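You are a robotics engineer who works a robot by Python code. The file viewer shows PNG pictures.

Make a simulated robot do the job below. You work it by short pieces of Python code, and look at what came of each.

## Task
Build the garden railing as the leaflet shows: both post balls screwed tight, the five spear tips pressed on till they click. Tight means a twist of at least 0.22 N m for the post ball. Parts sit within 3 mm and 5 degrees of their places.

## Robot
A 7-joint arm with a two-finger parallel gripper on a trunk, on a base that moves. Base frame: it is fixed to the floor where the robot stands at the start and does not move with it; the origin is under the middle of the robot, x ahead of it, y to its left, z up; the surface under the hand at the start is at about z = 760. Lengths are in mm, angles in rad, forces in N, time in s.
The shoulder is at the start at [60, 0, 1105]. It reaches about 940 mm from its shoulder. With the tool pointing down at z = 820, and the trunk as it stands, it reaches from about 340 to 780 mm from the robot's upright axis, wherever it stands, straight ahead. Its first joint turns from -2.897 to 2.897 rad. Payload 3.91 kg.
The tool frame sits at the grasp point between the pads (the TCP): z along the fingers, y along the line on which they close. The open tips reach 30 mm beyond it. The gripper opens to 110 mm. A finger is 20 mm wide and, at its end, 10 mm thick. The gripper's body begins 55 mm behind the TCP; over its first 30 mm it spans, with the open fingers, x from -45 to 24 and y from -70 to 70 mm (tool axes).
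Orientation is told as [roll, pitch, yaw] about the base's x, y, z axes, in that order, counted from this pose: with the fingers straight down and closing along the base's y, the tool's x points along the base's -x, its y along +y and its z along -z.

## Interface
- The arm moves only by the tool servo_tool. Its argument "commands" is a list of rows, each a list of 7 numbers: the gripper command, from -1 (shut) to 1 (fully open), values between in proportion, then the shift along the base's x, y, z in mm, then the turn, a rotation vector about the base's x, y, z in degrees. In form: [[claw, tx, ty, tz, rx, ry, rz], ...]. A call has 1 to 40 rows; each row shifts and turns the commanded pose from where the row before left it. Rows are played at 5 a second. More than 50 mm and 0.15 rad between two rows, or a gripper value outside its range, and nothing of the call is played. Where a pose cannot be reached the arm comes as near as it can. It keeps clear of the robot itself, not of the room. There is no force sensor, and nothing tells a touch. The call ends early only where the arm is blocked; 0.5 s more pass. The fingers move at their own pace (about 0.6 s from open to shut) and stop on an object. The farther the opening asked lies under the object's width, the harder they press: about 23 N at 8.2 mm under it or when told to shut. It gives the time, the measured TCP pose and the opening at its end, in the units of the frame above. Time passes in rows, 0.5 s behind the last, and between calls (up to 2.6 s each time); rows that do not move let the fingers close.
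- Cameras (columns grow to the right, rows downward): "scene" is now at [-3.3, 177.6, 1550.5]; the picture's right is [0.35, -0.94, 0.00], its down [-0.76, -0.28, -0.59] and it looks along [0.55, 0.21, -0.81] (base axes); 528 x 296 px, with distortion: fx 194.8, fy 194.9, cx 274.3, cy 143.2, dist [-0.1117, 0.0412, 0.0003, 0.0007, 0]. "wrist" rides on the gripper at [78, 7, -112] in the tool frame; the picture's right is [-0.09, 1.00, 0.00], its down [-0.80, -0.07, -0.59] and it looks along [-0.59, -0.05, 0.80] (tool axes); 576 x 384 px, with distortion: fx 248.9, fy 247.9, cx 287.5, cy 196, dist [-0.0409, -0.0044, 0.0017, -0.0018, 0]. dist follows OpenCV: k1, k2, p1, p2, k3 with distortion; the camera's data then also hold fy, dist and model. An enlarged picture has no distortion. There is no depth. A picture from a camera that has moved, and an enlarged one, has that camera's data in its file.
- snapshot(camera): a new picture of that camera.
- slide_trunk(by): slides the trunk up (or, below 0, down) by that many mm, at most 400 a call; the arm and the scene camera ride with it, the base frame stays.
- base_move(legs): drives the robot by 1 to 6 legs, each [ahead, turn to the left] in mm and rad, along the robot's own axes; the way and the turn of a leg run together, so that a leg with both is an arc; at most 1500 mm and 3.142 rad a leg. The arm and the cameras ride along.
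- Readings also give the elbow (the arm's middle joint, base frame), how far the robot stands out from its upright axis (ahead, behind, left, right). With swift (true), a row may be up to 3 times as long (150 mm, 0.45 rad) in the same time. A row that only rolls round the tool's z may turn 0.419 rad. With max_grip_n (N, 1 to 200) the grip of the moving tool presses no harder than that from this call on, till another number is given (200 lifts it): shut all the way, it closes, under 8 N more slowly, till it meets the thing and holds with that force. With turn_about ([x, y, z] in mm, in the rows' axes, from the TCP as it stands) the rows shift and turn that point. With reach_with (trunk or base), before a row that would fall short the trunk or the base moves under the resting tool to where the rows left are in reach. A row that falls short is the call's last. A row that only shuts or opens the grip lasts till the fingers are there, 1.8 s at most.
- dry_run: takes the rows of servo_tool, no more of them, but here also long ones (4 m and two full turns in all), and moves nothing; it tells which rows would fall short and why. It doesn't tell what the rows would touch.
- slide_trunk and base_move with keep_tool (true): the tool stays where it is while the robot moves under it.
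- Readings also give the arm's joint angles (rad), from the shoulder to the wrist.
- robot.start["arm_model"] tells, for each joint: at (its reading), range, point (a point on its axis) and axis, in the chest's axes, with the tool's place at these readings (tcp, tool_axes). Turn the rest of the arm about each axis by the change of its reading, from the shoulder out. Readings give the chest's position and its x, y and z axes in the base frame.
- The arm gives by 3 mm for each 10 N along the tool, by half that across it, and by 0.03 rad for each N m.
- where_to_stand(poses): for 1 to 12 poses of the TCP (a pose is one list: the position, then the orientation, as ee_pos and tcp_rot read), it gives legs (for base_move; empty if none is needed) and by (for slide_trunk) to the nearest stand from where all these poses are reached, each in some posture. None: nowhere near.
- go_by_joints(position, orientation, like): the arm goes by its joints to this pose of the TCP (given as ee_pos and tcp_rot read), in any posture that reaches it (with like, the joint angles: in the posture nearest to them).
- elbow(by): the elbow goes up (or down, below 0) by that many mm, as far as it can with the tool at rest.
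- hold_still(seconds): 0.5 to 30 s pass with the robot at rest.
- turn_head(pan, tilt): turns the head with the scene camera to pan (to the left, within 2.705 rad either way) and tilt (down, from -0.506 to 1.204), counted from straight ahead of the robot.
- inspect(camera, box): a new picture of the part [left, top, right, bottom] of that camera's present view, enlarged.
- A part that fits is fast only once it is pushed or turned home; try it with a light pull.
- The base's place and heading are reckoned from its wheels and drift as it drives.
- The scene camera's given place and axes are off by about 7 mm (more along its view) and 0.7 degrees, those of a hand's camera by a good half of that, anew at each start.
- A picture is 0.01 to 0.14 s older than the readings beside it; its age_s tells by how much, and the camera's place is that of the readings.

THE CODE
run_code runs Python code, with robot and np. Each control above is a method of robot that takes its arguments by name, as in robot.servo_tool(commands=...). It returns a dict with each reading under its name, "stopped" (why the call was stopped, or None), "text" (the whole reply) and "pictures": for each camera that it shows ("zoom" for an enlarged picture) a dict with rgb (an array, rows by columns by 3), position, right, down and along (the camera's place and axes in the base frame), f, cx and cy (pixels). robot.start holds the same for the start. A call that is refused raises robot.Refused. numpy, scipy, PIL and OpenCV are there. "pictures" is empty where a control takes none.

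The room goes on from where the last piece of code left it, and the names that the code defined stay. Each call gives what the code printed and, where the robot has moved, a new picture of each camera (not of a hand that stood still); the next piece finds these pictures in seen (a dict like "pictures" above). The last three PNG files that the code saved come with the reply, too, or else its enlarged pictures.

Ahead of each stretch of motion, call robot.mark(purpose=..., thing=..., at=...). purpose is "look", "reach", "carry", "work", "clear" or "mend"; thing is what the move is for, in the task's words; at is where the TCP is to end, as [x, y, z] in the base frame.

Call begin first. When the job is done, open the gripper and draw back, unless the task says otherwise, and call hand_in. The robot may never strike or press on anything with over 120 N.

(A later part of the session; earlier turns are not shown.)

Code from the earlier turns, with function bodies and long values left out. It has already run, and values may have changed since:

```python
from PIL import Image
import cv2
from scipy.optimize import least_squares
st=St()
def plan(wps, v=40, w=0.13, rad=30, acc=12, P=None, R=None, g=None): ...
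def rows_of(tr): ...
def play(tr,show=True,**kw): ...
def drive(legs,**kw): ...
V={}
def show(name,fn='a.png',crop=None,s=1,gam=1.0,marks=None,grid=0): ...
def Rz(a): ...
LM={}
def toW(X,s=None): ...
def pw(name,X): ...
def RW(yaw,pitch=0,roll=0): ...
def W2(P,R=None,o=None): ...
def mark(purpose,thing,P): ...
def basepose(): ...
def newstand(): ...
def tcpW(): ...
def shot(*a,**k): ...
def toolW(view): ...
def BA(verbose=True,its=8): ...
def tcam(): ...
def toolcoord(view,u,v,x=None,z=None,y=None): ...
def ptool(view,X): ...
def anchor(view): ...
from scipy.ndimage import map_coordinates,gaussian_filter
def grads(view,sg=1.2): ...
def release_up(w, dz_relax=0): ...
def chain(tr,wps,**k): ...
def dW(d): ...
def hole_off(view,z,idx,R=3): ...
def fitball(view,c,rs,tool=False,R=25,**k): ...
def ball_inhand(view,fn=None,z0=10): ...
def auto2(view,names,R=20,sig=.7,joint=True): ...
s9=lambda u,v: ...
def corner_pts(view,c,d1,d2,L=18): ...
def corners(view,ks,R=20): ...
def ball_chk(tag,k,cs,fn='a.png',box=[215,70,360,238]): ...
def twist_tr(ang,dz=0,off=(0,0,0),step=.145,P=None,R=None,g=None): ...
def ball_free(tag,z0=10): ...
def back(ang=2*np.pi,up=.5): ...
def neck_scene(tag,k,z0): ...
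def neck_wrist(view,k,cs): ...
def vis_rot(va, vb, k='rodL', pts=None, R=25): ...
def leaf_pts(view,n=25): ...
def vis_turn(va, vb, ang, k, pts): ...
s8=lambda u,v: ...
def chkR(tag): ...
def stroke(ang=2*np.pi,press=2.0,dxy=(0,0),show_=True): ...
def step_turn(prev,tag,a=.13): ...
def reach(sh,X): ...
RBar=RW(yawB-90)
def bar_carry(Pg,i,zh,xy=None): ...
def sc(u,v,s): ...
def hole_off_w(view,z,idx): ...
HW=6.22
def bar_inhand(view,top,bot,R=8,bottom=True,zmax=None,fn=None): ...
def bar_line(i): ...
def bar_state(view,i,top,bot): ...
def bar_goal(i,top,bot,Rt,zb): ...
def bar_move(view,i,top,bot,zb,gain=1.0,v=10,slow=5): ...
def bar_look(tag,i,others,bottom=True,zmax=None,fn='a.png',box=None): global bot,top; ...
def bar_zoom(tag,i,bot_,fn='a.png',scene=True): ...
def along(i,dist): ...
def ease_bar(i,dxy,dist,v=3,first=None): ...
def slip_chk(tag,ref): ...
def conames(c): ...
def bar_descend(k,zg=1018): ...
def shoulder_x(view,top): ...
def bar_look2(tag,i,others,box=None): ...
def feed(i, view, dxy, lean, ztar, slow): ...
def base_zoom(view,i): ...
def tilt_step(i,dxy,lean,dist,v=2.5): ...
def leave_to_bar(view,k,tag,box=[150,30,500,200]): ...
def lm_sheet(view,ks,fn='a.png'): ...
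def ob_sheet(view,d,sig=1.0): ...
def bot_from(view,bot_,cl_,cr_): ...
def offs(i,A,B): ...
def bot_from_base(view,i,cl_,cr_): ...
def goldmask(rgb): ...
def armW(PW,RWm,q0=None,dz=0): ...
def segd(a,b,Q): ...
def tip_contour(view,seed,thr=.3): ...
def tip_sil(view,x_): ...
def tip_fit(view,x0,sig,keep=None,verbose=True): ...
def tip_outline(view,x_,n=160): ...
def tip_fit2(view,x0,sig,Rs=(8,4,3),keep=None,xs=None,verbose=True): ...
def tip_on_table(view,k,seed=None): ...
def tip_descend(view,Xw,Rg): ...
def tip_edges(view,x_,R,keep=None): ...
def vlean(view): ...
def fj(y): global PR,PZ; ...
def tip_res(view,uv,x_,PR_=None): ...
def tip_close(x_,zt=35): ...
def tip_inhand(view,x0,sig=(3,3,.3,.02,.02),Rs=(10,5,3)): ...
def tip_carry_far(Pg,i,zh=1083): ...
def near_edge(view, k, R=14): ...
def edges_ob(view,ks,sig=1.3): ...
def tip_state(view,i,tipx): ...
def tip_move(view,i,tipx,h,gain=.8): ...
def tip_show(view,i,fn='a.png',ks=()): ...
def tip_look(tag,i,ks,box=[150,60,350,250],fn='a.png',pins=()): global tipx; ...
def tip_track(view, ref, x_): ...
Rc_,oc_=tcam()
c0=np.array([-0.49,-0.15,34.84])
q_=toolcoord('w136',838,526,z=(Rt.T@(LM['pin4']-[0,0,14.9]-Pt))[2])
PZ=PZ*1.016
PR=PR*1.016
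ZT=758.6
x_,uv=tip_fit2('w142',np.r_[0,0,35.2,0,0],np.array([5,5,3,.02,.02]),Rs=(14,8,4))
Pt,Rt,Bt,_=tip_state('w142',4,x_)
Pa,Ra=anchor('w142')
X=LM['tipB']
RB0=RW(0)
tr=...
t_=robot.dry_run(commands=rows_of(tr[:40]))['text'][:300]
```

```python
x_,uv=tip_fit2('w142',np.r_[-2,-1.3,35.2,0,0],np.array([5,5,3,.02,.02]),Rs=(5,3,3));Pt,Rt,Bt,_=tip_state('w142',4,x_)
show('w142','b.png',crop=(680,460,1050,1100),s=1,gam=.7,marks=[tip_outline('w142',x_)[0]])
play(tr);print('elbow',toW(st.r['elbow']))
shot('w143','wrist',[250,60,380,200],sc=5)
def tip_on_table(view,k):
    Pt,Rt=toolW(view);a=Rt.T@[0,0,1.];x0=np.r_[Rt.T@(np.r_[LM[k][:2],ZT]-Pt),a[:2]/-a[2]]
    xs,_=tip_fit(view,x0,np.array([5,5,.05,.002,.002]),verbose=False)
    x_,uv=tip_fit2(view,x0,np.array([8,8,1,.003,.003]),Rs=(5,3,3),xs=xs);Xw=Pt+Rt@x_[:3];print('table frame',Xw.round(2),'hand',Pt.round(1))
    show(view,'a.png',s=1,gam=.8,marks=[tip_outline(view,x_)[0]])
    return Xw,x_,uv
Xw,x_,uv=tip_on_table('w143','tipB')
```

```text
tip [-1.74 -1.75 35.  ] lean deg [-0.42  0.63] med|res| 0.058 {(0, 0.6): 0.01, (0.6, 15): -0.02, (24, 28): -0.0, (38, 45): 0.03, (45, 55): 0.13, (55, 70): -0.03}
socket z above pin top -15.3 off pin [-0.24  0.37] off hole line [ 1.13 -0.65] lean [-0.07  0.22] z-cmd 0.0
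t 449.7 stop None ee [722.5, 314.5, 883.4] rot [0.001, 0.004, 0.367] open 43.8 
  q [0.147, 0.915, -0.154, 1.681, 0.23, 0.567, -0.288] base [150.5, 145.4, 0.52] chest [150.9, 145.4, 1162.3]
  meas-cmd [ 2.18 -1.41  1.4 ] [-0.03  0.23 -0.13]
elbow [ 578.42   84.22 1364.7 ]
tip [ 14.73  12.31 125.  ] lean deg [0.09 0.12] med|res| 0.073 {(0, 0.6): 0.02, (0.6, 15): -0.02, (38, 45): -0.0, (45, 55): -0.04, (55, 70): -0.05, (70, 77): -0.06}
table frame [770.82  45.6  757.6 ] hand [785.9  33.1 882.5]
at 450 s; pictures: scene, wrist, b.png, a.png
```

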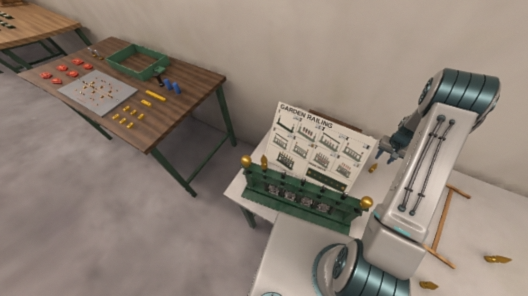

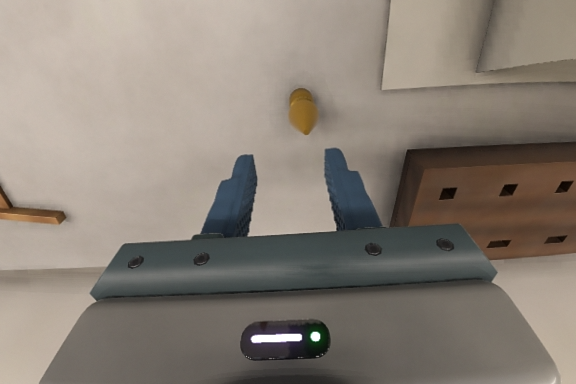

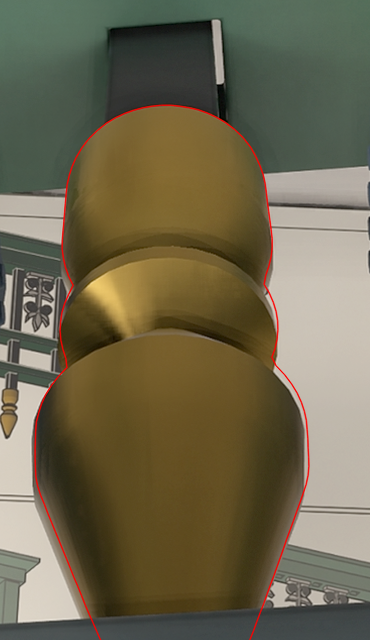

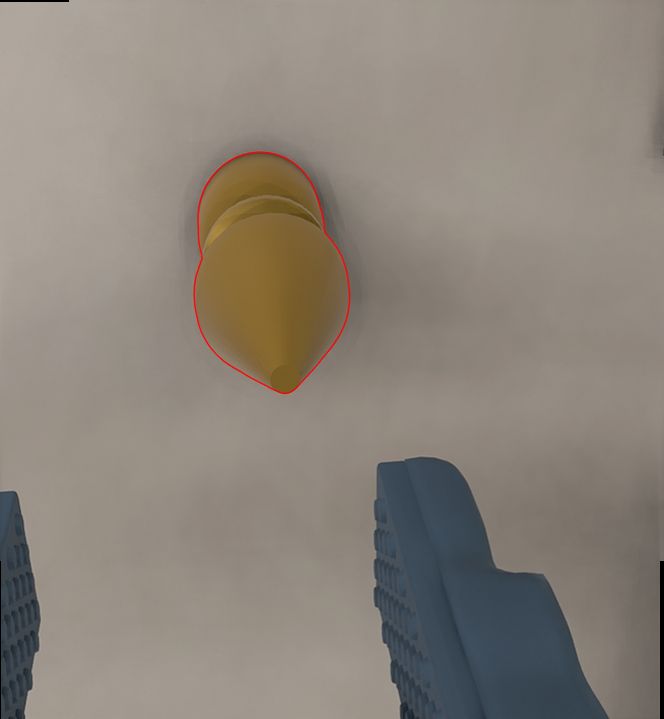

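```python
def tip_descend(view,Xw,Rg):
    anchor(view);Pg=Xw+[0,0,35.5]
    tr=plan([W2(Pg+[0,0,58],Rg),W2(Pg+[0,0,7],Rg,36)],v=18,acc=6,rad=10);tr=chain(tr,[W2(Pg,Rg,36)],v=3.5,acc=3.5);play(tr);return Pg
def tip_near(tag):
    v_='w'+tag;shot(v_,'wrist',[235,130,345,250],sc=6)
    x0=np.r_[0,0,35.5,vlean(v_)];xs,_=tip_fit(v_,x0,np.array([5,5,.05,.002,.002]),verbose=False)
    x_,uv=tip_fit2(v_,x0,np.array([5,5,2,.004,.004]),Rs=(6,4,3),xs=xs)
    show(v_,'a.png',s=.8,gam=.8,marks=[tip_outline(v_,x_)[0]]);return x_
Pg=tip_descend('w143',Xw,RB0);x_=tip_near('144')
```

```text
t 451.9 stop None ee [703.9, 323.9, 794.1] rot [-0.001, -0.002, 0.368] open 36.0 
  q [0.148, 1.082, -0.112, 1.67, 0.251, 0.401, -0.284] base [150.5, 145.4, 0.52] chest [150.9, 145.5, 1162.3]
  meas-cmd [0.83 3.18 1.  ] [-0.01 -0.13 -0.07]
tip [ 0.07 -1.78 38.95] lean deg [-0.04 -0.15] med|res| 0.069 {(0, 0.6): -0.0, (0.6, 15): 0.05, (24, 28): 0.0, (38, 45): -0.0, (45, 55): 0.03, (55, 70): -0.05}
at 452 s; pictures: scene, wrist, a.png
```

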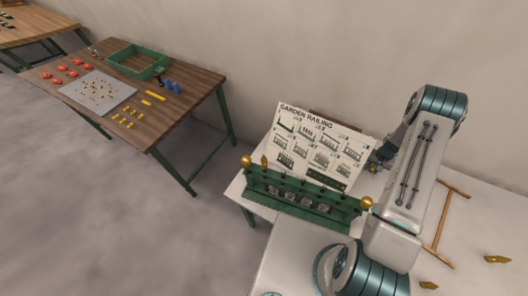

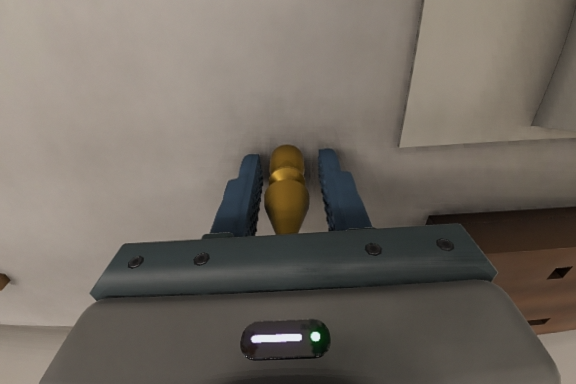

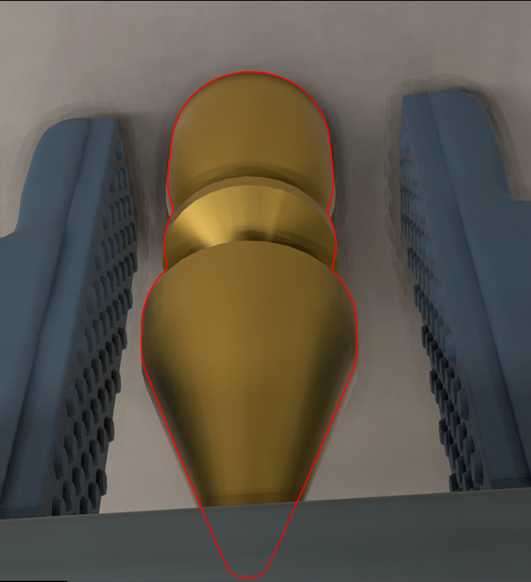

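```python
x_,uv=tip_fit2('w144',np.r_[x_[:2]+[1,0],36.5,vlean('w144')],np.array([5,5,2,.003,.003]),Rs=(8,6))
show('w144','b.png',s=.8,gam=.8,marks=[tip_outline('w144',x_)[0]])
zc0=st.r['ee_pos'][2]
r=tip_close(x_,35.5)
shot('w145','wrist',[235,130,345,250],sc=6)
tipx,uv=tip_inhand('w145',np.r_[0,0,x_[2]+st.r['ee_pos'][2]-zc0,vlean('w145')])
Pg=toW(st.P);Q=LM['pin3']
mark('carry','spear tip',[Q[0],Q[1],1040])
tr=plan([W2(Pg+[0,0,50]),W2(Pg+[20,-18,130]),W2([Pg[0]+22,Pg[1]-20,1070]),W2([725,90,1112],RB0),W2([Q[0]+60,Q[1]-15,1108],RBar),W2([Q[0],Q[1],1094])],rad=30,acc=10)
tr=chain(tr,[W2([Q[0],Q[1],1085])],v=3,acc=3)
print(len(tr),np.array([toW(a[0]) for a in tr]).round(0).tolist())
t_=robot.dry_run(commands=rows_of(tr[:40]))['text'][:300];print(t_)
if 'every row' in t_ and 20<st.r['opening']<24.5:
    play(tr)
    shot('w146','wrist',[160,60,440,250],sc=6);edges_ob('w146',['T4','T3','T2','H4','H3','H2']);BA(False,4)
    tipx,uv=tip_inhand('w146',tipx,sig=(3,3,.05,.02,.02));tip_state('w146',3,tipx)
    tip_show('w146',3,'c.png',['pin3','pin2']);lm_sheet('w146',['pin3','pin2'])
```

```text
tip [ 0.99 -1.74 36.87] lean deg [-0.15 -0.07] med|res| 0.068 {(0, 0.6): 0.02, (0.6, 15): -0.03, (24, 28): 0.01, (38, 45): 0.01, (45, 55): -0.11, (55, 70): 0.04}
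t 453.4 stop None ee [703.4, 321.8, 794.5] rot [-0.001, -0.002, 0.37] open 21.5 
  q [0.154, 1.084, -0.11, 1.672, 0.251, 0.398, -0.29] base [150.5, 145.4, 0.52] chest [150.9, 145.5, 1162.3]
  meas-cmd [0.52 2.65 2.5 ] [-0.01 -0.13  0.04]
tip in hand [ 0.12 -0.38 37.2 ] lean [-3.31  0.06] med 0.091 33
26 [[770.0, 44.0, 802.0], [770.0, 44.0, 822.0], [773.0, 41.0, 851.0], [782.0, 34.0, 889.0], [789.0, 27.0, 927.0], [791.0, 26.0, 966.0], [791.0, 25.0, 1006.0], [791.0, 25.0, 1045.0], [781.0, 35.0, 1075.0], [757.0, 59.0, 1092.0], [731.0, 85.0, 1106.0], [705.0, 113.0, 1112.0], [679.0, 144.0, 1111.0], [654.0, 174.0, 1111.0], [628.0, 204.0, 1110.0], [602.0, 234.0, 1110.0], [577.0, 264.0, 1109.0], [551.0, 294.0, 1109.0], [525.0, 325.0, 1108.0], [496.0, 349.0, 1106.0], [470.0, 360.0, 1101.0], [451.0, 364.0, 1096.0], [442.0, 367.0, 1094.0], [442.0, 367.0, 1091.0], [442.0, 367.0, 1088.0], [442.0, 367.0, 1085.0]]
every row is in reach
t 458.9 stop None ee [280.3, 502.8, 1084.7] rot [-0.001, -0.003, 0.51] open 21.5 
  q [-0.714, 0.122, 0.113, 2.33, -0.026, 0.689, 0.855] base [150.5, 145.4, 0.52] chest [150.8, 145.6, 1163.0]
  meas-cmd [-0.18  1.18 -0.3 ] [ 0.03 -0.18  0.27]
  T4 [ 0.5 -2.2] 7.7  T3 [-1.5 -2.9] 8.4  T2 [-2.4 -4.5] 11.6  H4 [ 4.  -2.8] 2.1  H3 [ 4.6 -2.9] 4.2  H2 [-0.5 -3.8] 4.9
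tip in hand [-0.47 -1.17 37.2 ] lean [-4.54  1.15] med 0.082 31
socket z above pin top 26.8 off pin [ 0.42 -0.12] off hole line [ 1.45 -1.47] lean [4.39 1.64] z-cmd -0.7
pin3 [758 506]
pin2 [215 541]
at 459 s; pictures: scene, wrist, b.png, c.png, a.png
```

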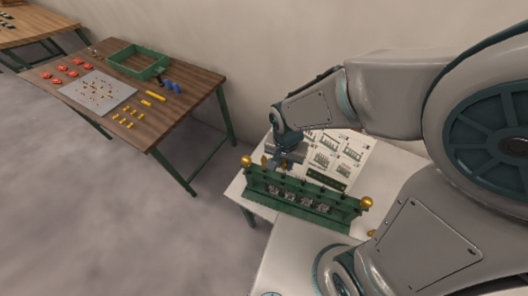

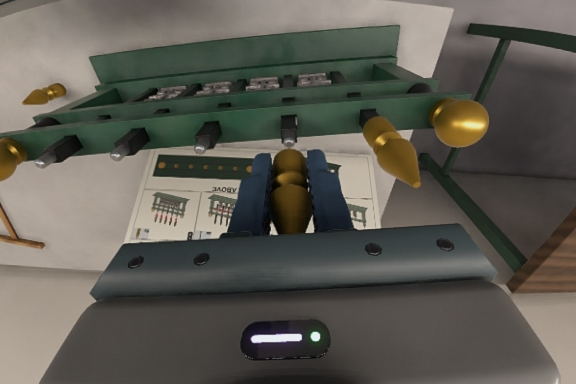

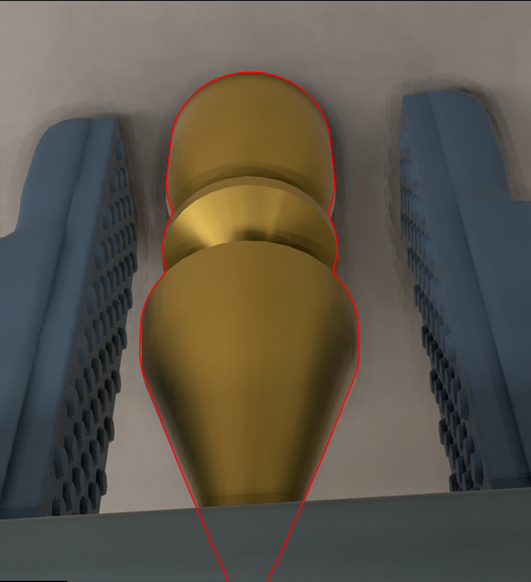

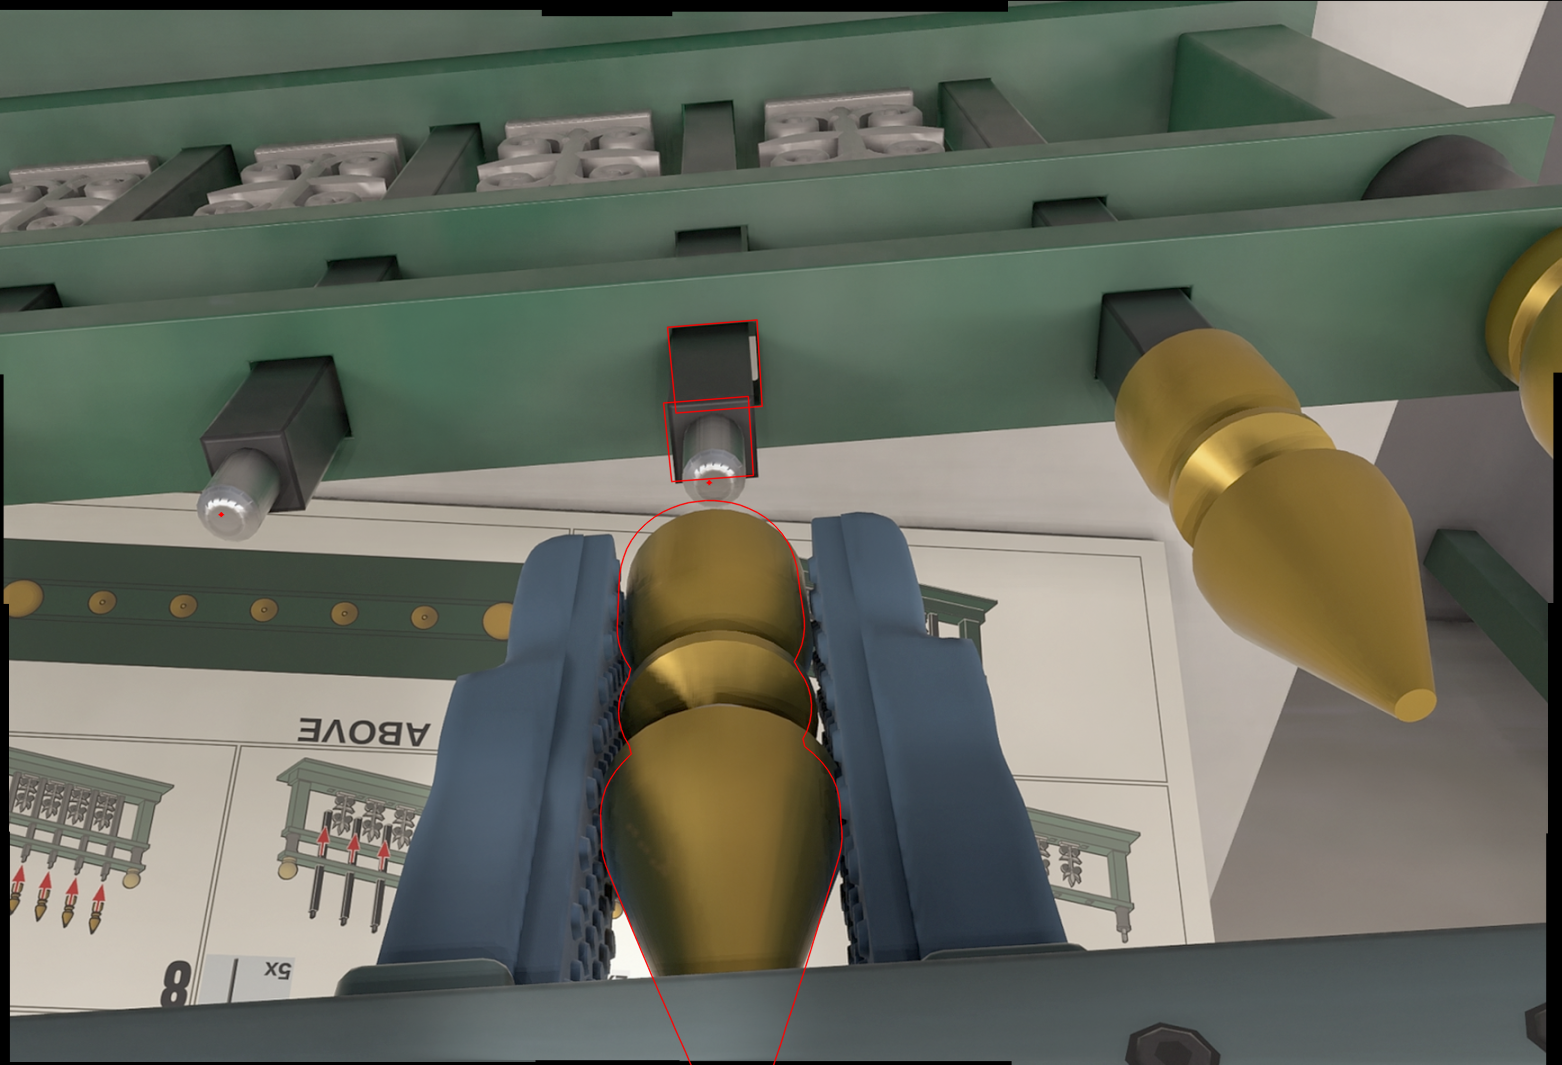

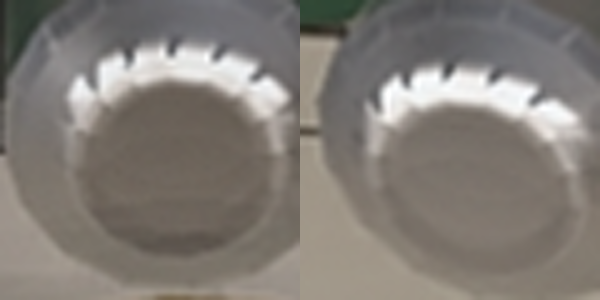

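```python
def rim_pts(view,x_,R):
    t_=np.radians(np.arange(-55,56,4));X=x_[:3]+PR[0]*np.c_[np.cos(t_),np.sin(t_),0*t_];c_=ptool(view,X);nr=c_-ptool(view,x_[:3]);nr/=np.linalg.norm(nr,axis=1)[:,None]
    im=V[view]['rgb'].astype(float);s_=np.arange(-R,R+.01,.2);Q=c_[:,None]+s_[None,:,None]*nr[:,None];co=[Q[...,1],Q[...,0]]
    G=map_coordinates(cv2.GaussianBlur(goldmask(V[view]['rgb']),(0,0),.7),co,order=1);j0=(G>.3).sum(1).clip(0,len(s_)-1)
    gx,gy=grads(view);d=np.sqrt(sum((map_coordinates(gx[k],co,order=1)*nr[:,None,0]+map_coordinates(gy[k],co,order=1)*nr[:,None,1])**2 for k in range(3)))
    d=d*(np.abs(np.arange(len(s_))[None]-j0[:,None])<=10)
    return c_+s_[d.argmax(1)][:,None]*nr
def tip_inhand(view,x0,sig=(3,3,.3,.02,.02),Rs=(7,4,3)):
    x0=np.array(x0,float);x_=x0.copy();sig=np.array(sig)
    u1=rim_pts(view,x_,25)
    x_[:2]=least_squares(lambda x:tip_res(view,u1,np.r_[x,x_[2:]])[0],x_[:2],loss='soft_l1',f_scale=.1).x
    for R_ in Rs:
        uv=tip_edges(view,x_,R_);e,zz=tip_res(view,uv,x_);uv=np.vstack([rim_pts(view,x_,6),uv[zz>52]])
        f_=lambda x:np.r_[tip_res(view,uv,x)[0]/.15/np.sqrt(len(uv)/40),(x-x0)/sig]
        x_=least_squares(f_,x_,loss='soft_l1',f_scale=.5,x_scale=[1,1,1,.02,.02]).x
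    e,zz=tip_res(view,uv,x_);print('tip in hand',x_[:3].round(2),'lean',np.degrees(x_[3:]).round(2),'med',np.median(np.abs(e)).round(3),len(uv));return x_,uv
for v_,z_ in (('w144',36.87),('w145',35.6),('w146',35.6),('w134',37.2),('w137',37.2),('w138',37.2),('w139',35.1),('w141',35.1),('w142',35)):
    print(v_,end=' ');xx,uv=tip_inhand(v_,np.r_[0,0,z_,0,0],sig=(3,3,.05,.03,.03))
    print('   free z:',end=' ');tip_inhand(v_,np.r_[xx[:3],vlean(v_) if v_ in('w144','w145','w134') else (0,0)],sig=(3,3,3,.003,.02))
# first tip, from the side
Pt,Rt=toolW('w146');a_=Rt.T@-bar_line(4)[1];x0=np.r_[Rt.T@(LM['pin4']-[0,0,14.9]-Pt),a_[:2]/-a_[2]]
ob_sheet('w146',{'pin3':(176,166),'pin2':(176,185)},1.0);BA(False,4)
xs,_=tip_fit('w146',x0,np.array([3,3,3,.01,.01]));x4,uv=tip_fit2('w146',x0,np.array([3,3,3,.01,.01]),Rs=(4,3),xs=xs);tip_state('w146',4,x4)
show('w146','a.png',crop=(1180,300,1680,850),s=1.5,gam=.7,marks=[tip_outline('w146',x4)[0]])
```

```text
w144 tip in hand [ 1.02 -1.75 36.87] lean [-0.21 -0.05] med 0.036 56
   free z: tip in hand [ 1.04 -1.75 36.81] lean [-0.17 -0.05] med 0.04 56
w145 tip in hand [-1.29 -0.26 35.6 ] lean [0.27 0.08] med 0.033 48
   free z: tip in hand [-0.64 -0.23 34.29] lean [-0.07  0.43] med 0.026 47
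w146 tip in hand [-1.33 -0.25 35.6 ] lean [0.15 0.09] med 0.034 49
   free z: tip in hand [-0.67 -0.22 34.21] lean [0.01 0.43] med 0.024 47
w134 tip in hand [-2.63 -0.48 37.2 ] lean [1.57 0.31] med 0.03 49
   free z: tip in hand [-3.13 -0.54 38.47] lean [0.34 0.31] med 0.029 41
w137 tip in hand [-1.94 -0.19 37.2 ] lean [ 0.69 -0.06] med 0.033 45
   free z: tip in hand [-1.2  -0.16 35.72] lean [0.   0.39] med 0.03 48
w138 tip in hand [-1.43 -0.21 37.2 ] lean [ 0.08 -0.08] med 0.043 49
   free z: tip in hand [-0.88 -0.19 36.01] lean [-0.    0.21] med 0.023 50
w139 tip in hand [-1.28 -0.44 35.1 ] lean [-1.21  0.4 ] med 0.023 45
   free z: tip in hand [-0.81 -0.4  33.89] lean [0.   0.47] med 0.021 45
w141 tip in hand [-1.44 -0.27 35.1 ] lean [-1.52  0.18] med 0.019 45
   free z: tip in hand [-0.86 -0.23 33.6 ] lean [-0.    0.27] med 0.025 44
w142 tip in hand [-1.65 -1.68 35.  ] lean [-1.32 -0.13] med 0.024 45
   free z: tip in hand [-1.15 -1.64 33.68] lean [-0.   -0.02] med 0.024 45
tip [-0.25 69.96 79.37] lean deg [-0.85  0.22] med|res| 0.078 {(0, 0.6): 0.02, (0.6, 15): -0.06, (24, 28): -0.01, (38, 45): 0.02, (45, 70): -0.07, (70, 77): -0.03}
tip [ 0.21 69.57 78.01] lean deg [-0.65 -0.09] med|res| 0.047 {(0, 0.6): 0.02, (0.6, 15): -0.1, (24, 28): -0.11, (38, 45): 0.02, (45, 55): 0.06, (55, 70): -0.0, (70, 77): 0.03}
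socket z above pin top -14.5 off pin [-0.69 -0.13] off hole line [ 0.44 -1.1 ] lean [ 0.66 -0.18] z-cmd -0.7
at 459 s; pictures: a.png
```

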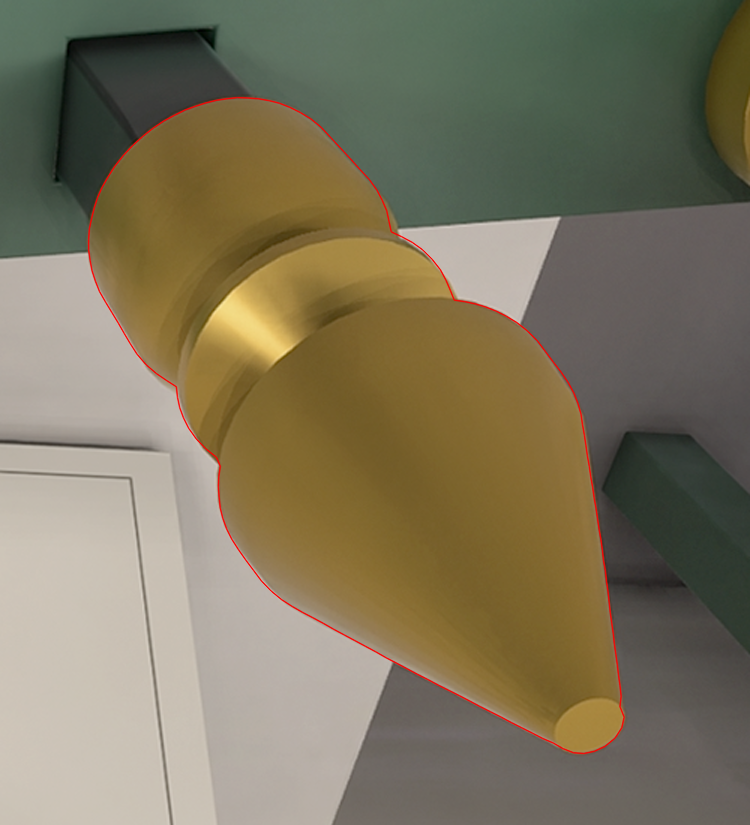

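```python
tipx,uv=tip_inhand('w146',np.r_[-1,-.2,35.0,0,0],sig=(3,3,.05,.02,.02))
print({k:(LM[k]-np.r_[LM['T'+k[-1]][:2],0]).round(2) for k in LM if k.startswith('pin')})
play(tip_move('w146',3,tipx,4))
KS=['T4','T3','T2','H3','H2'];BOX=[170,60,400,250]
o_=tip_look('147',3,KS,box=BOX,pins=['pin2'])
```

```text
tip in hand [-0.98 -0.25 35.  ] lean [-0.67  0.39] med 0.028 47
{'pin4': array([   0.7 ,   -0.69, 1020.73]), 'pin3': array([   0.44,   -0.71, 1020.74]), 'pin2': array([   0.07,   -0.35, 1020.75])}
socket z above pin top 28.5 off pin [0.73 0.28] off hole line [ 1.6  -0.72] lean [0.61 0.3 ] z-cmd -0.7
t 460.5 stop None ee [280.0, 503.7, 1062.3] rot [-0.001, -0.003, 0.51] open 21.5 
  q [-0.717, 0.173, 0.112, 2.353, -0.038, 0.614, 0.867] base [150.5, 145.4, 0.52] chest [150.8, 145.5, 1163.0]
  meas-cmd [0.27 2.35 1.84] [ 0.03 -0.18  0.27]
  T4 [5.3 0.1] 7.9  T3 [3.9 0.4] 8.2  T2 [ 5.1 -0.3] 12.0  H3 [ 1.5 -0. ] 4.8  H2 [ 2.4 -0.9] 5.1
tip in hand [-0.96 -0.22 35.  ] lean [-0.81  0.38] med 0.043 47
socket z above pin top 5.5 off pin [0.61 0.54] off hole line [ 1.48 -0.46] lean [0.8  0.25] z-cmd 0.8
at 460 s; pictures: scene, wrist, a.png
```

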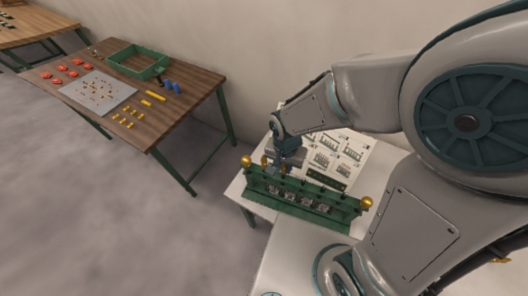

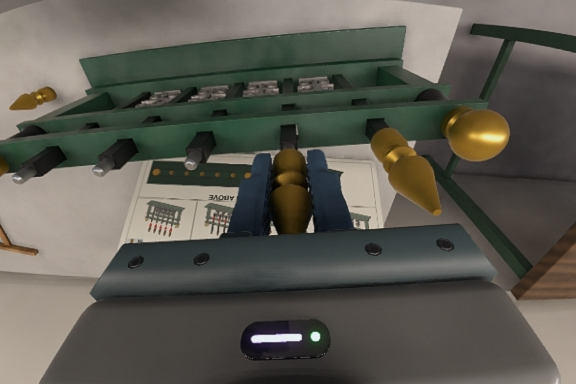

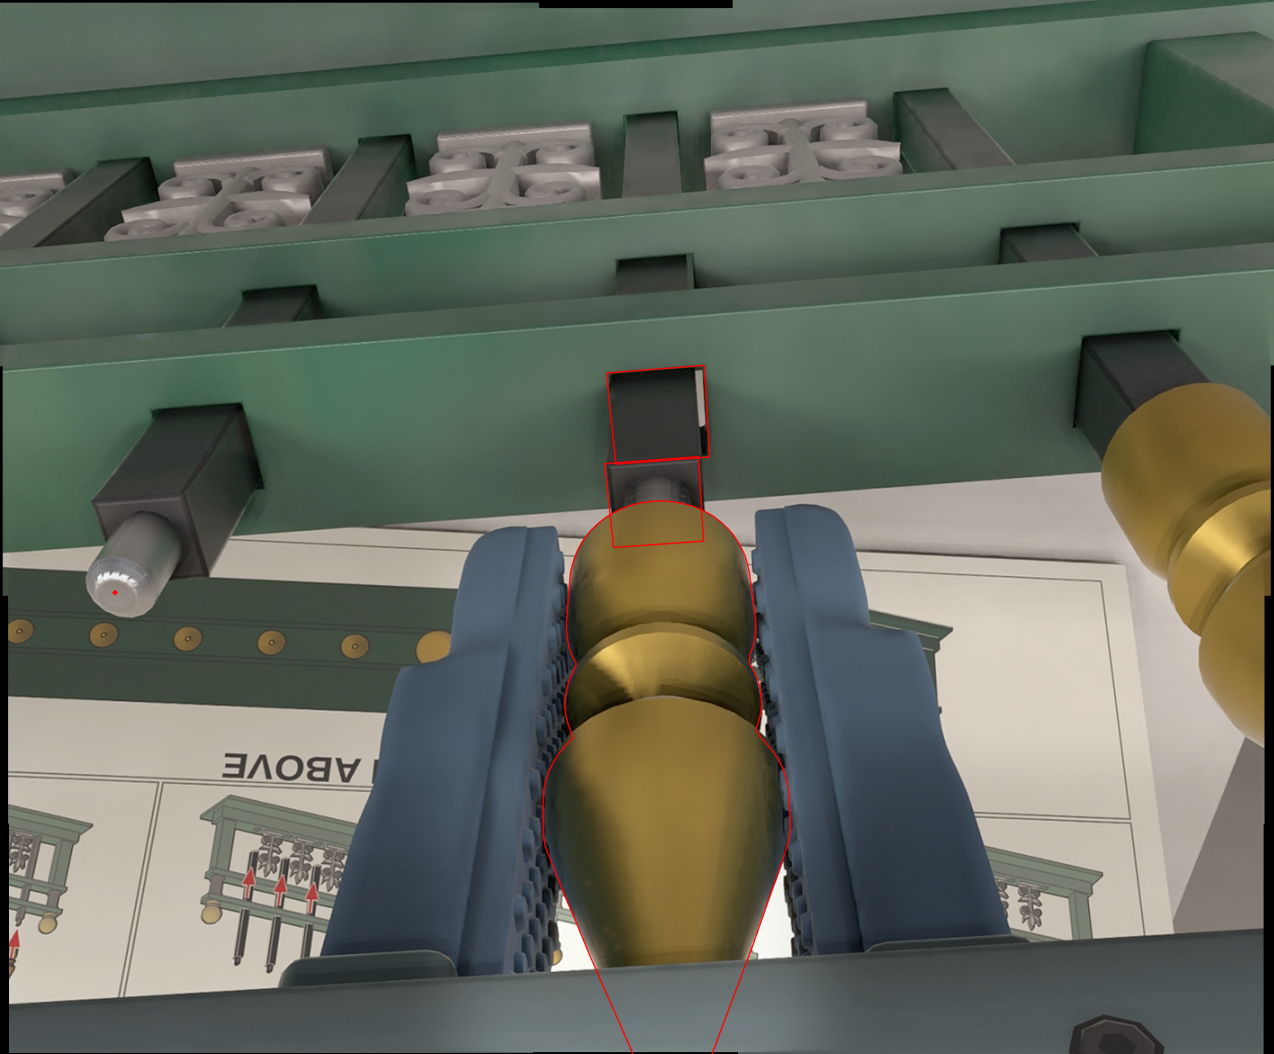

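```python
def tip_press(i,tagA,tagB,KS,BOX,dxy,h,zc_before,pins=()):
    x_before=tipx.copy()
    ease_bar(i,dxy,h+6,v=2.5)
    Pt,Rt,Bt,Q=tip_look(tagA,i,KS,box=BOX,fn='b.png',pins=pins);zc=(Pt-toW(st.P))[2]
    if zc-zc_before<2.8 and np.abs(tipx[:2]-x_before[:2]).max()<1.2:
        mark('work','spear tip',toW(st.P)+[0,0,-9]);rem=Bt[2]-(LM['pin%d'%i][2]-14.9)
        play(plan([(st.P+dW(np.r_[.5*(Q-Bt)[:2],0])+along(i,rem+9),)],v=3,acc=3))
        tip_look(tagB,i,KS,box=BOX,pins=pins);return True
    print('held back');return False
tip_press(3,'148','149',KS,BOX,(-0.8,-0.1),5.5,0.8,['pin2'])
```

```text
t 462.1 stop None ee [278.3, 503.4, 1051.6] rot [-0.001, -0.003, 0.51] open 21.5 
  q [-0.723, 0.197, 0.112, 2.363, -0.045, 0.581, 0.88] base [150.5, 145.4, 0.52] chest [150.7, 145.4, 1163.0]
  meas-cmd [-0.8   2.44  2.64] [ 0.03 -0.18  0.27]
  T4 [-2.5  3. ] 8.3  T3 [-4.8  4.2] 9.1  T2 [-4.6  4.4] 12.0  H3 [-3.3  2.3] 4.8  H2 [-2.6  2. ] 5.4
tip in hand [-0.97 -0.24 35.  ] lean [-0.69  0.39] med 0.039 47
socket z above pin top -4.6 off pin [-0.53  0.77] off hole line [ 0.33 -0.21] lean [0.68 0.24] z-cmd 2.2
t 463.9 stop None ee [278.2, 504.0, 1039.6] rot [0.003, -0.01, 0.511] open 21.6 
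  q [-0.726, 0.23, 0.108, 2.37, -0.058, 0.534, 0.887] base [150.5, 145.4, 0.52] chest [150.2, 145.0, 1163.8]
  meas-cmd [-1.23  3.23  9.91] [ 0.43 -0.42  0.32]
  T4 [-3.9  8.6] 9.1  T3 [-5.1  8.9] 8.7  T2 [-2.5  8.1] 13.7  H3 [-3.   5.7] 4.9  H2 [-1.   4.7] 5.8
tip in hand [-1.21 -0.28 34.99] lean [-3.19  0.25] med 0.035 41
socket z above pin top -16.9 off pin [0.65 1.61] off hole line [1.5  0.63] lean [2.84 0.16] z-cmd 9.1
at 464 s; pictures: scene, wrist, b.png, a.png
```

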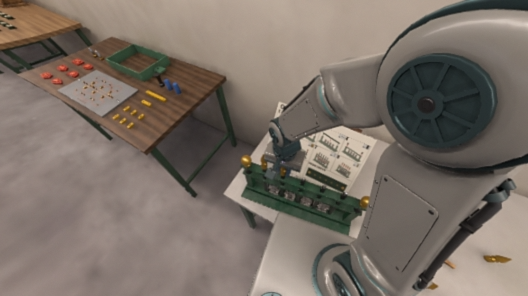

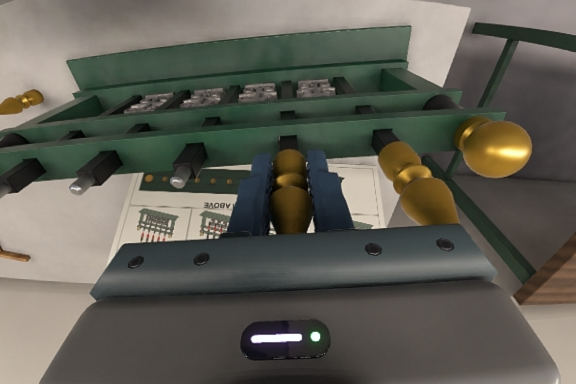

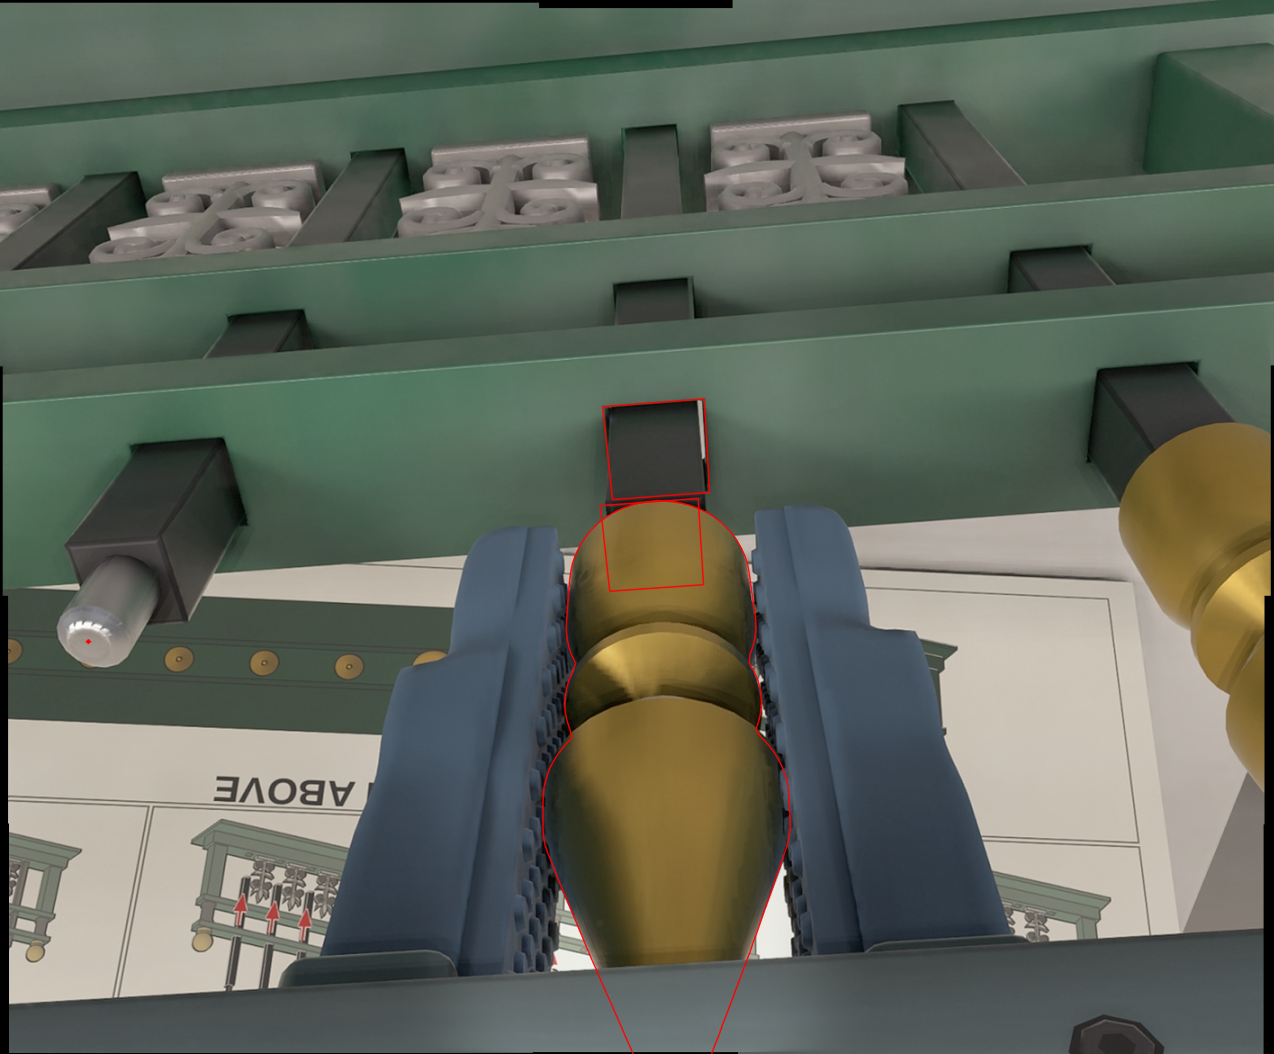

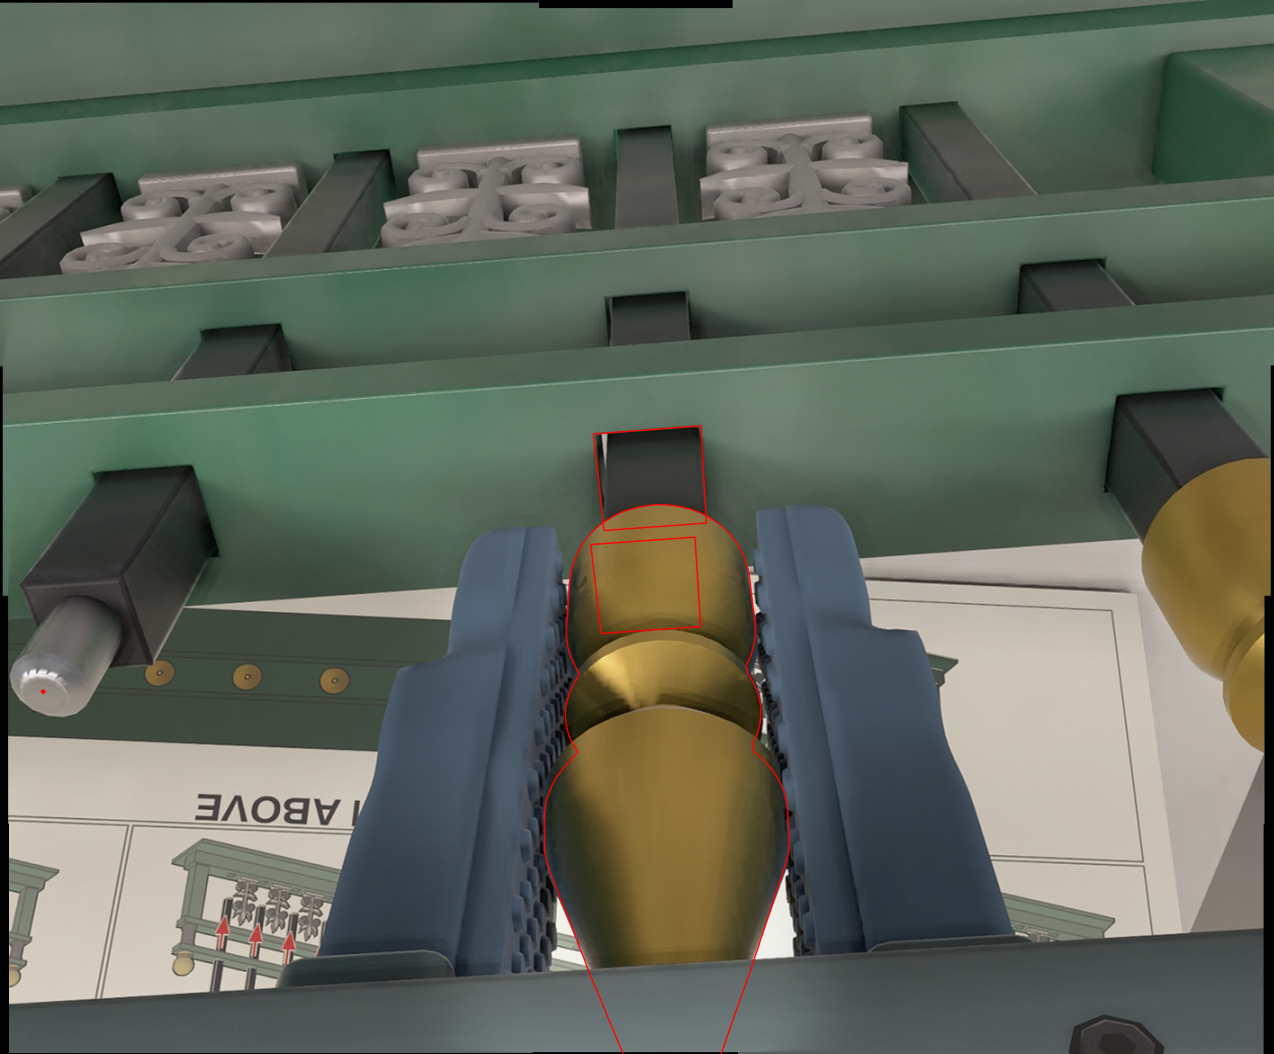

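```python
def tip_pull(i,view,tag,KS,BOX,zc0=1.0):
    global tipx
    tipx,_=tip_inhand(view,np.r_[tipx[:3],0,0],sig=(3,3,3,.006,.02));Pt,Rt,Bt,Q=tip_state(view,i,tipx);zc=(Pt-toW(st.P))[2]
    play(plan([(st.P-along(i,zc-zc0+11),)],v=4,acc=4))
    o=tip_look(tag,i,KS,box=BOX,fn=None);q=ptool('w'+tag,tipx[:3]+[11,0,0]).astype(int);Qn=LM['pin%d'%i];sq=np.array([[-1,1],[-1,-1]])*HW@Rz(np.radians(7.7))[:2,:2].T
    Image.fromarray(np.hstack([show('w'+tag,None,crop=(q[0]-100,q[1]-140,q[0]+100,q[1]+60),s=3,gam=.55,marks=mk) for mk in(None,[pw('w'+tag,np.c_[o[2][:2]+sq,np.full(2,Qn[2]-14.9)])])])).save('a.png')
    return o,Pt
o_,Pseat=tip_pull(3,'w149','150',KS,BOX)
```

```text
tip in hand [-0.87 -0.21 33.7 ] lean [-0.    0.02] med 0.025 44
socket z above pin top -15.6 off pin [0.28 1.62] off hole line [1.14 0.64] lean [-0.27 -0.52] z-cmd 9.1
t 465.2 stop None ee [279.2, 501.7, 1050.1] rot [0.001, -0.005, 0.51] open 21.5 
  q [-0.721, 0.201, 0.113, 2.367, -0.047, 0.572, 0.878] base [150.5, 145.4, 0.52] chest [150.4, 147.0, 1163.7]
  meas-cmd [-0.11  0.91  1.3 ] [ 0.19 -0.22  0.27]
  T4 [-2.  -7.9] 9.2  T3 [-3.5 -6.6] 8.3  T2 [-3.6 -6.1] 11.6  H3 [ 1. -5.] 3.3  H2 [-4.5 -4.6] 5.8
tip in hand [-1.01 -0.16 33.69] lean [-0.38 -0.07] med 0.039 45
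socket z above pin top -5.9 off pin [-0.39  0.17] off hole line [ 0.46 -0.8 ] lean [ 0.39 -0.22] z-cmd -0.3
at 465 s; pictures: scene, wrist, a.png
```

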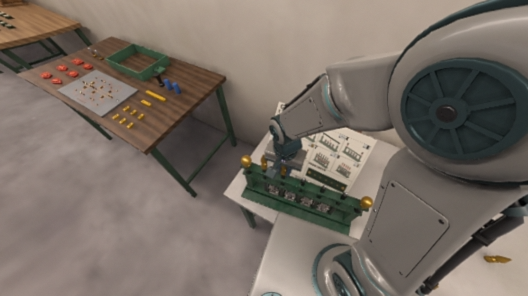

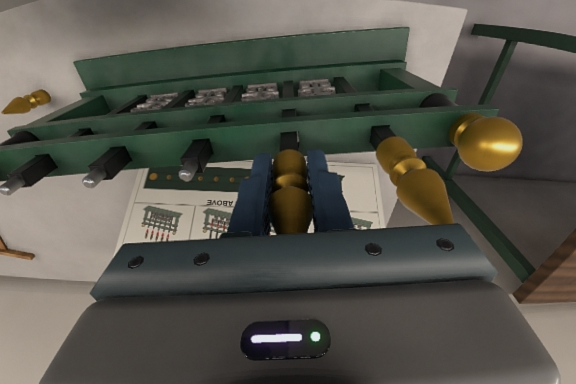

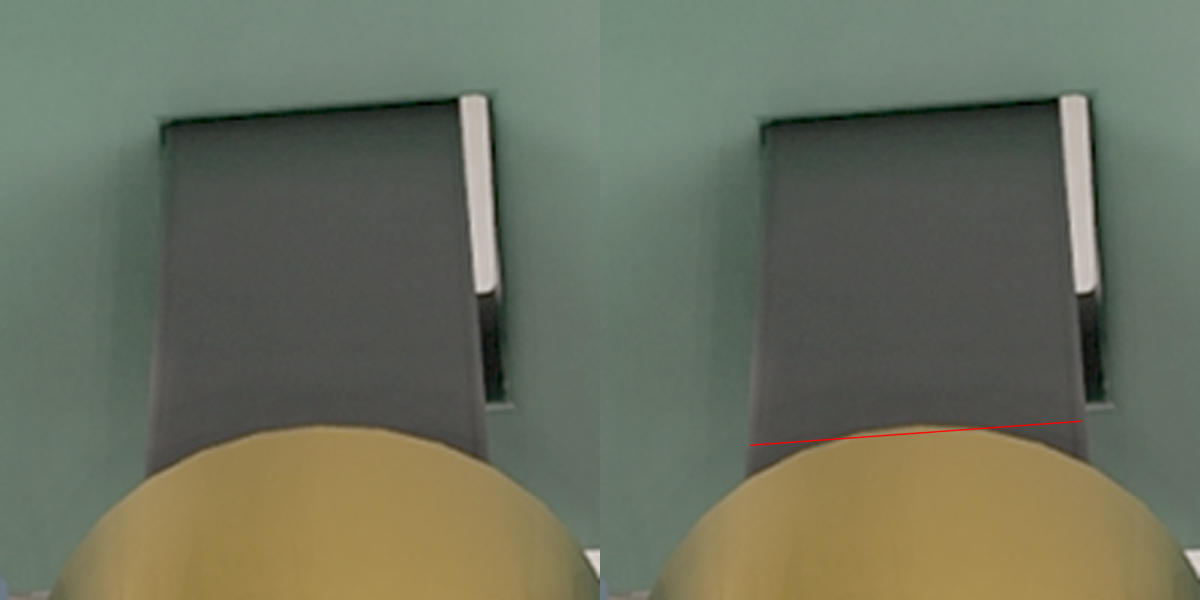

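```python
def tip_setdown(i,view,Pseat,tag,KS,BOX):
    Pt,Rt=toolW(view)
    play(plan([(st.P+along(i,Pt[2]-Pseat[2]+1.2),)],v=4,acc=4),show=False)
    mark('clear','spear tip',toW(st.P)+[0,0,90])
    play(release_up(40,0.7),show=False)
    v_='w'+tag;shot(v_,'wrist',BOX,sc=6);edges_ob(v_,KS);BA(False,4)
    x_,uv=tip_inhand(v_,np.r_[tipx[:3],0,0],sig=(3,3,3,.006,.02));tip_state(v_,i,x_)
    show(v_,'b.png',s=.6,gam=.7,marks=[tip_outline(v_,x_)[0]])
    return anchor(v_)
Pa,Ra=tip_setdown(3,'w150',Pseat,'151',KS,BOX);X=LM['tipA']
hdW=basepose()[1];dv=67*np.array([np.cos(hdW),np.sin(hdW),0])
mark('reach','spear tip',[X[0],X[1],794])
Pl=np.array([X[0],X[1]-5,1000])+dv
tr=plan([W2(Pa+[0,0,75]),W2(Pa+[35,-30,98],RBar,44),W2([545,190,1128]),W2([Pl[0],Pl[1]+10,1080]),W2(Pl,RBar,44)],rad=30,acc=12)
print(len(tr),np.array([toW(a[0]) for a in tr]).round(0).tolist())
t_=robot.dry_run(commands=rows_of(tr[:40]))['text'][:300];print(t_)
if 'every row' in t_:
    play(tr);drive([[-67,0]]);newstand();print(tcpW()[0])
    tr=plan([W2([X[0],X[1]-4,882],RBar,44)],acc=12);t_=robot.dry_run(commands=rows_of(tr[:40]))['text'][:300];print(t_)
    if 'every row' in t_:
        play(tr);shot('w152','wrist',[230,60,360,200],sc=5);Xw,x_,uv=tip_on_table('w152','tipA')
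```

```text
T4 [-2.5 -7.1] 9.3  T3 [-4.1 -6.3] 8.9  T2 [-3.9 -6.6] 12.8  H3 [ 3.1 -4.1] 3.8  H2 [-2.6 -4.1] 5.8
tip in hand [-0.1   0.21 31.42] lean [0.01 0.26] med 0.029 42
socket z above pin top -13.6 off pin [-0.74  0.3 ] off hole line [ 0.11 -0.67] lean [-0.01  0.13] z-cmd -0.0
17 [[441.0, 367.0, 1050.0], [441.0, 367.0, 1074.0], [445.0, 364.0, 1106.0], [464.0, 346.0, 1128.0], [485.0, 316.0, 1135.0], [502.0, 281.0, 1133.0], [519.0, 245.0, 1131.0], [535.0, 210.0, 1129.0], [544.0, 173.0, 1124.0], [545.0, 135.0, 1115.0], [545.0, 96.0, 1105.0], [545.0, 58.0, 1096.0], [545.0, 20.0, 1087.0], [545.0, -7.0, 1067.0], [545.0, -15.0, 1035.0], [545.0, -18.0, 1012.0], [545.0, -19.0, 1000.0]]
every row is in reach
t 470.8 stop None ee [515.7, 180.9, 1001.8] rot [0.002, 0.004, 0.504] open 43.6 
  q [0.084, 0.321, -0.456, 2.459, 0.347, 0.417, -0.827] base [150.5, 145.4, 0.52] chest [150.4, 146.6, 1163.7]
  meas-cmd [0.08 2.23 1.8 ] [-0.01  0.26 -0.05]
t 472.0 stop None ee [458.6, 150.1, 1002.2] rot [0.0, 0.002, 0.504] open 43.6 
  q [0.084, 0.319, -0.456, 2.459, 0.347, 0.417, -0.826] base [93.8, 111.9, 0.518] chest [93.6, 113.7, 1162.7]
stand 13 [127.38  70.77] 8.55
[ 481.42  -25.12 1002.2 ]
every row is in reach
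t 473.7 stop None ee [457.0, 143.4, 881.0] rot [0.0, 0.002, 0.504] open 43.6 
  q [0.492, 0.674, -0.024, 2.449, 0.576, 0.026, -1.073] base [93.8, 111.9, 0.517] chest [94.2, 113.9, 1163.2]
  meas-cmd [-0.12 -2.91 -1.  ] [-0.06  0.1  -0.05]
tip [ -2.99   6.91 124.61] lean deg [-0.04 -0.02] med|res| 0.079 {(0, 0.6): 0.0, (0.6, 15): -0.06, (24, 28): -0.08, (38, 45): -0.01, (45, 55): 0.01, (55, 70): -0.11, (70, 77): -0.04}
table frame [477.9  -24.61 757.65] hand [476.3 -32.  882.3]
at 474 s; pictures: scene, wrist, b.png, a.png
```

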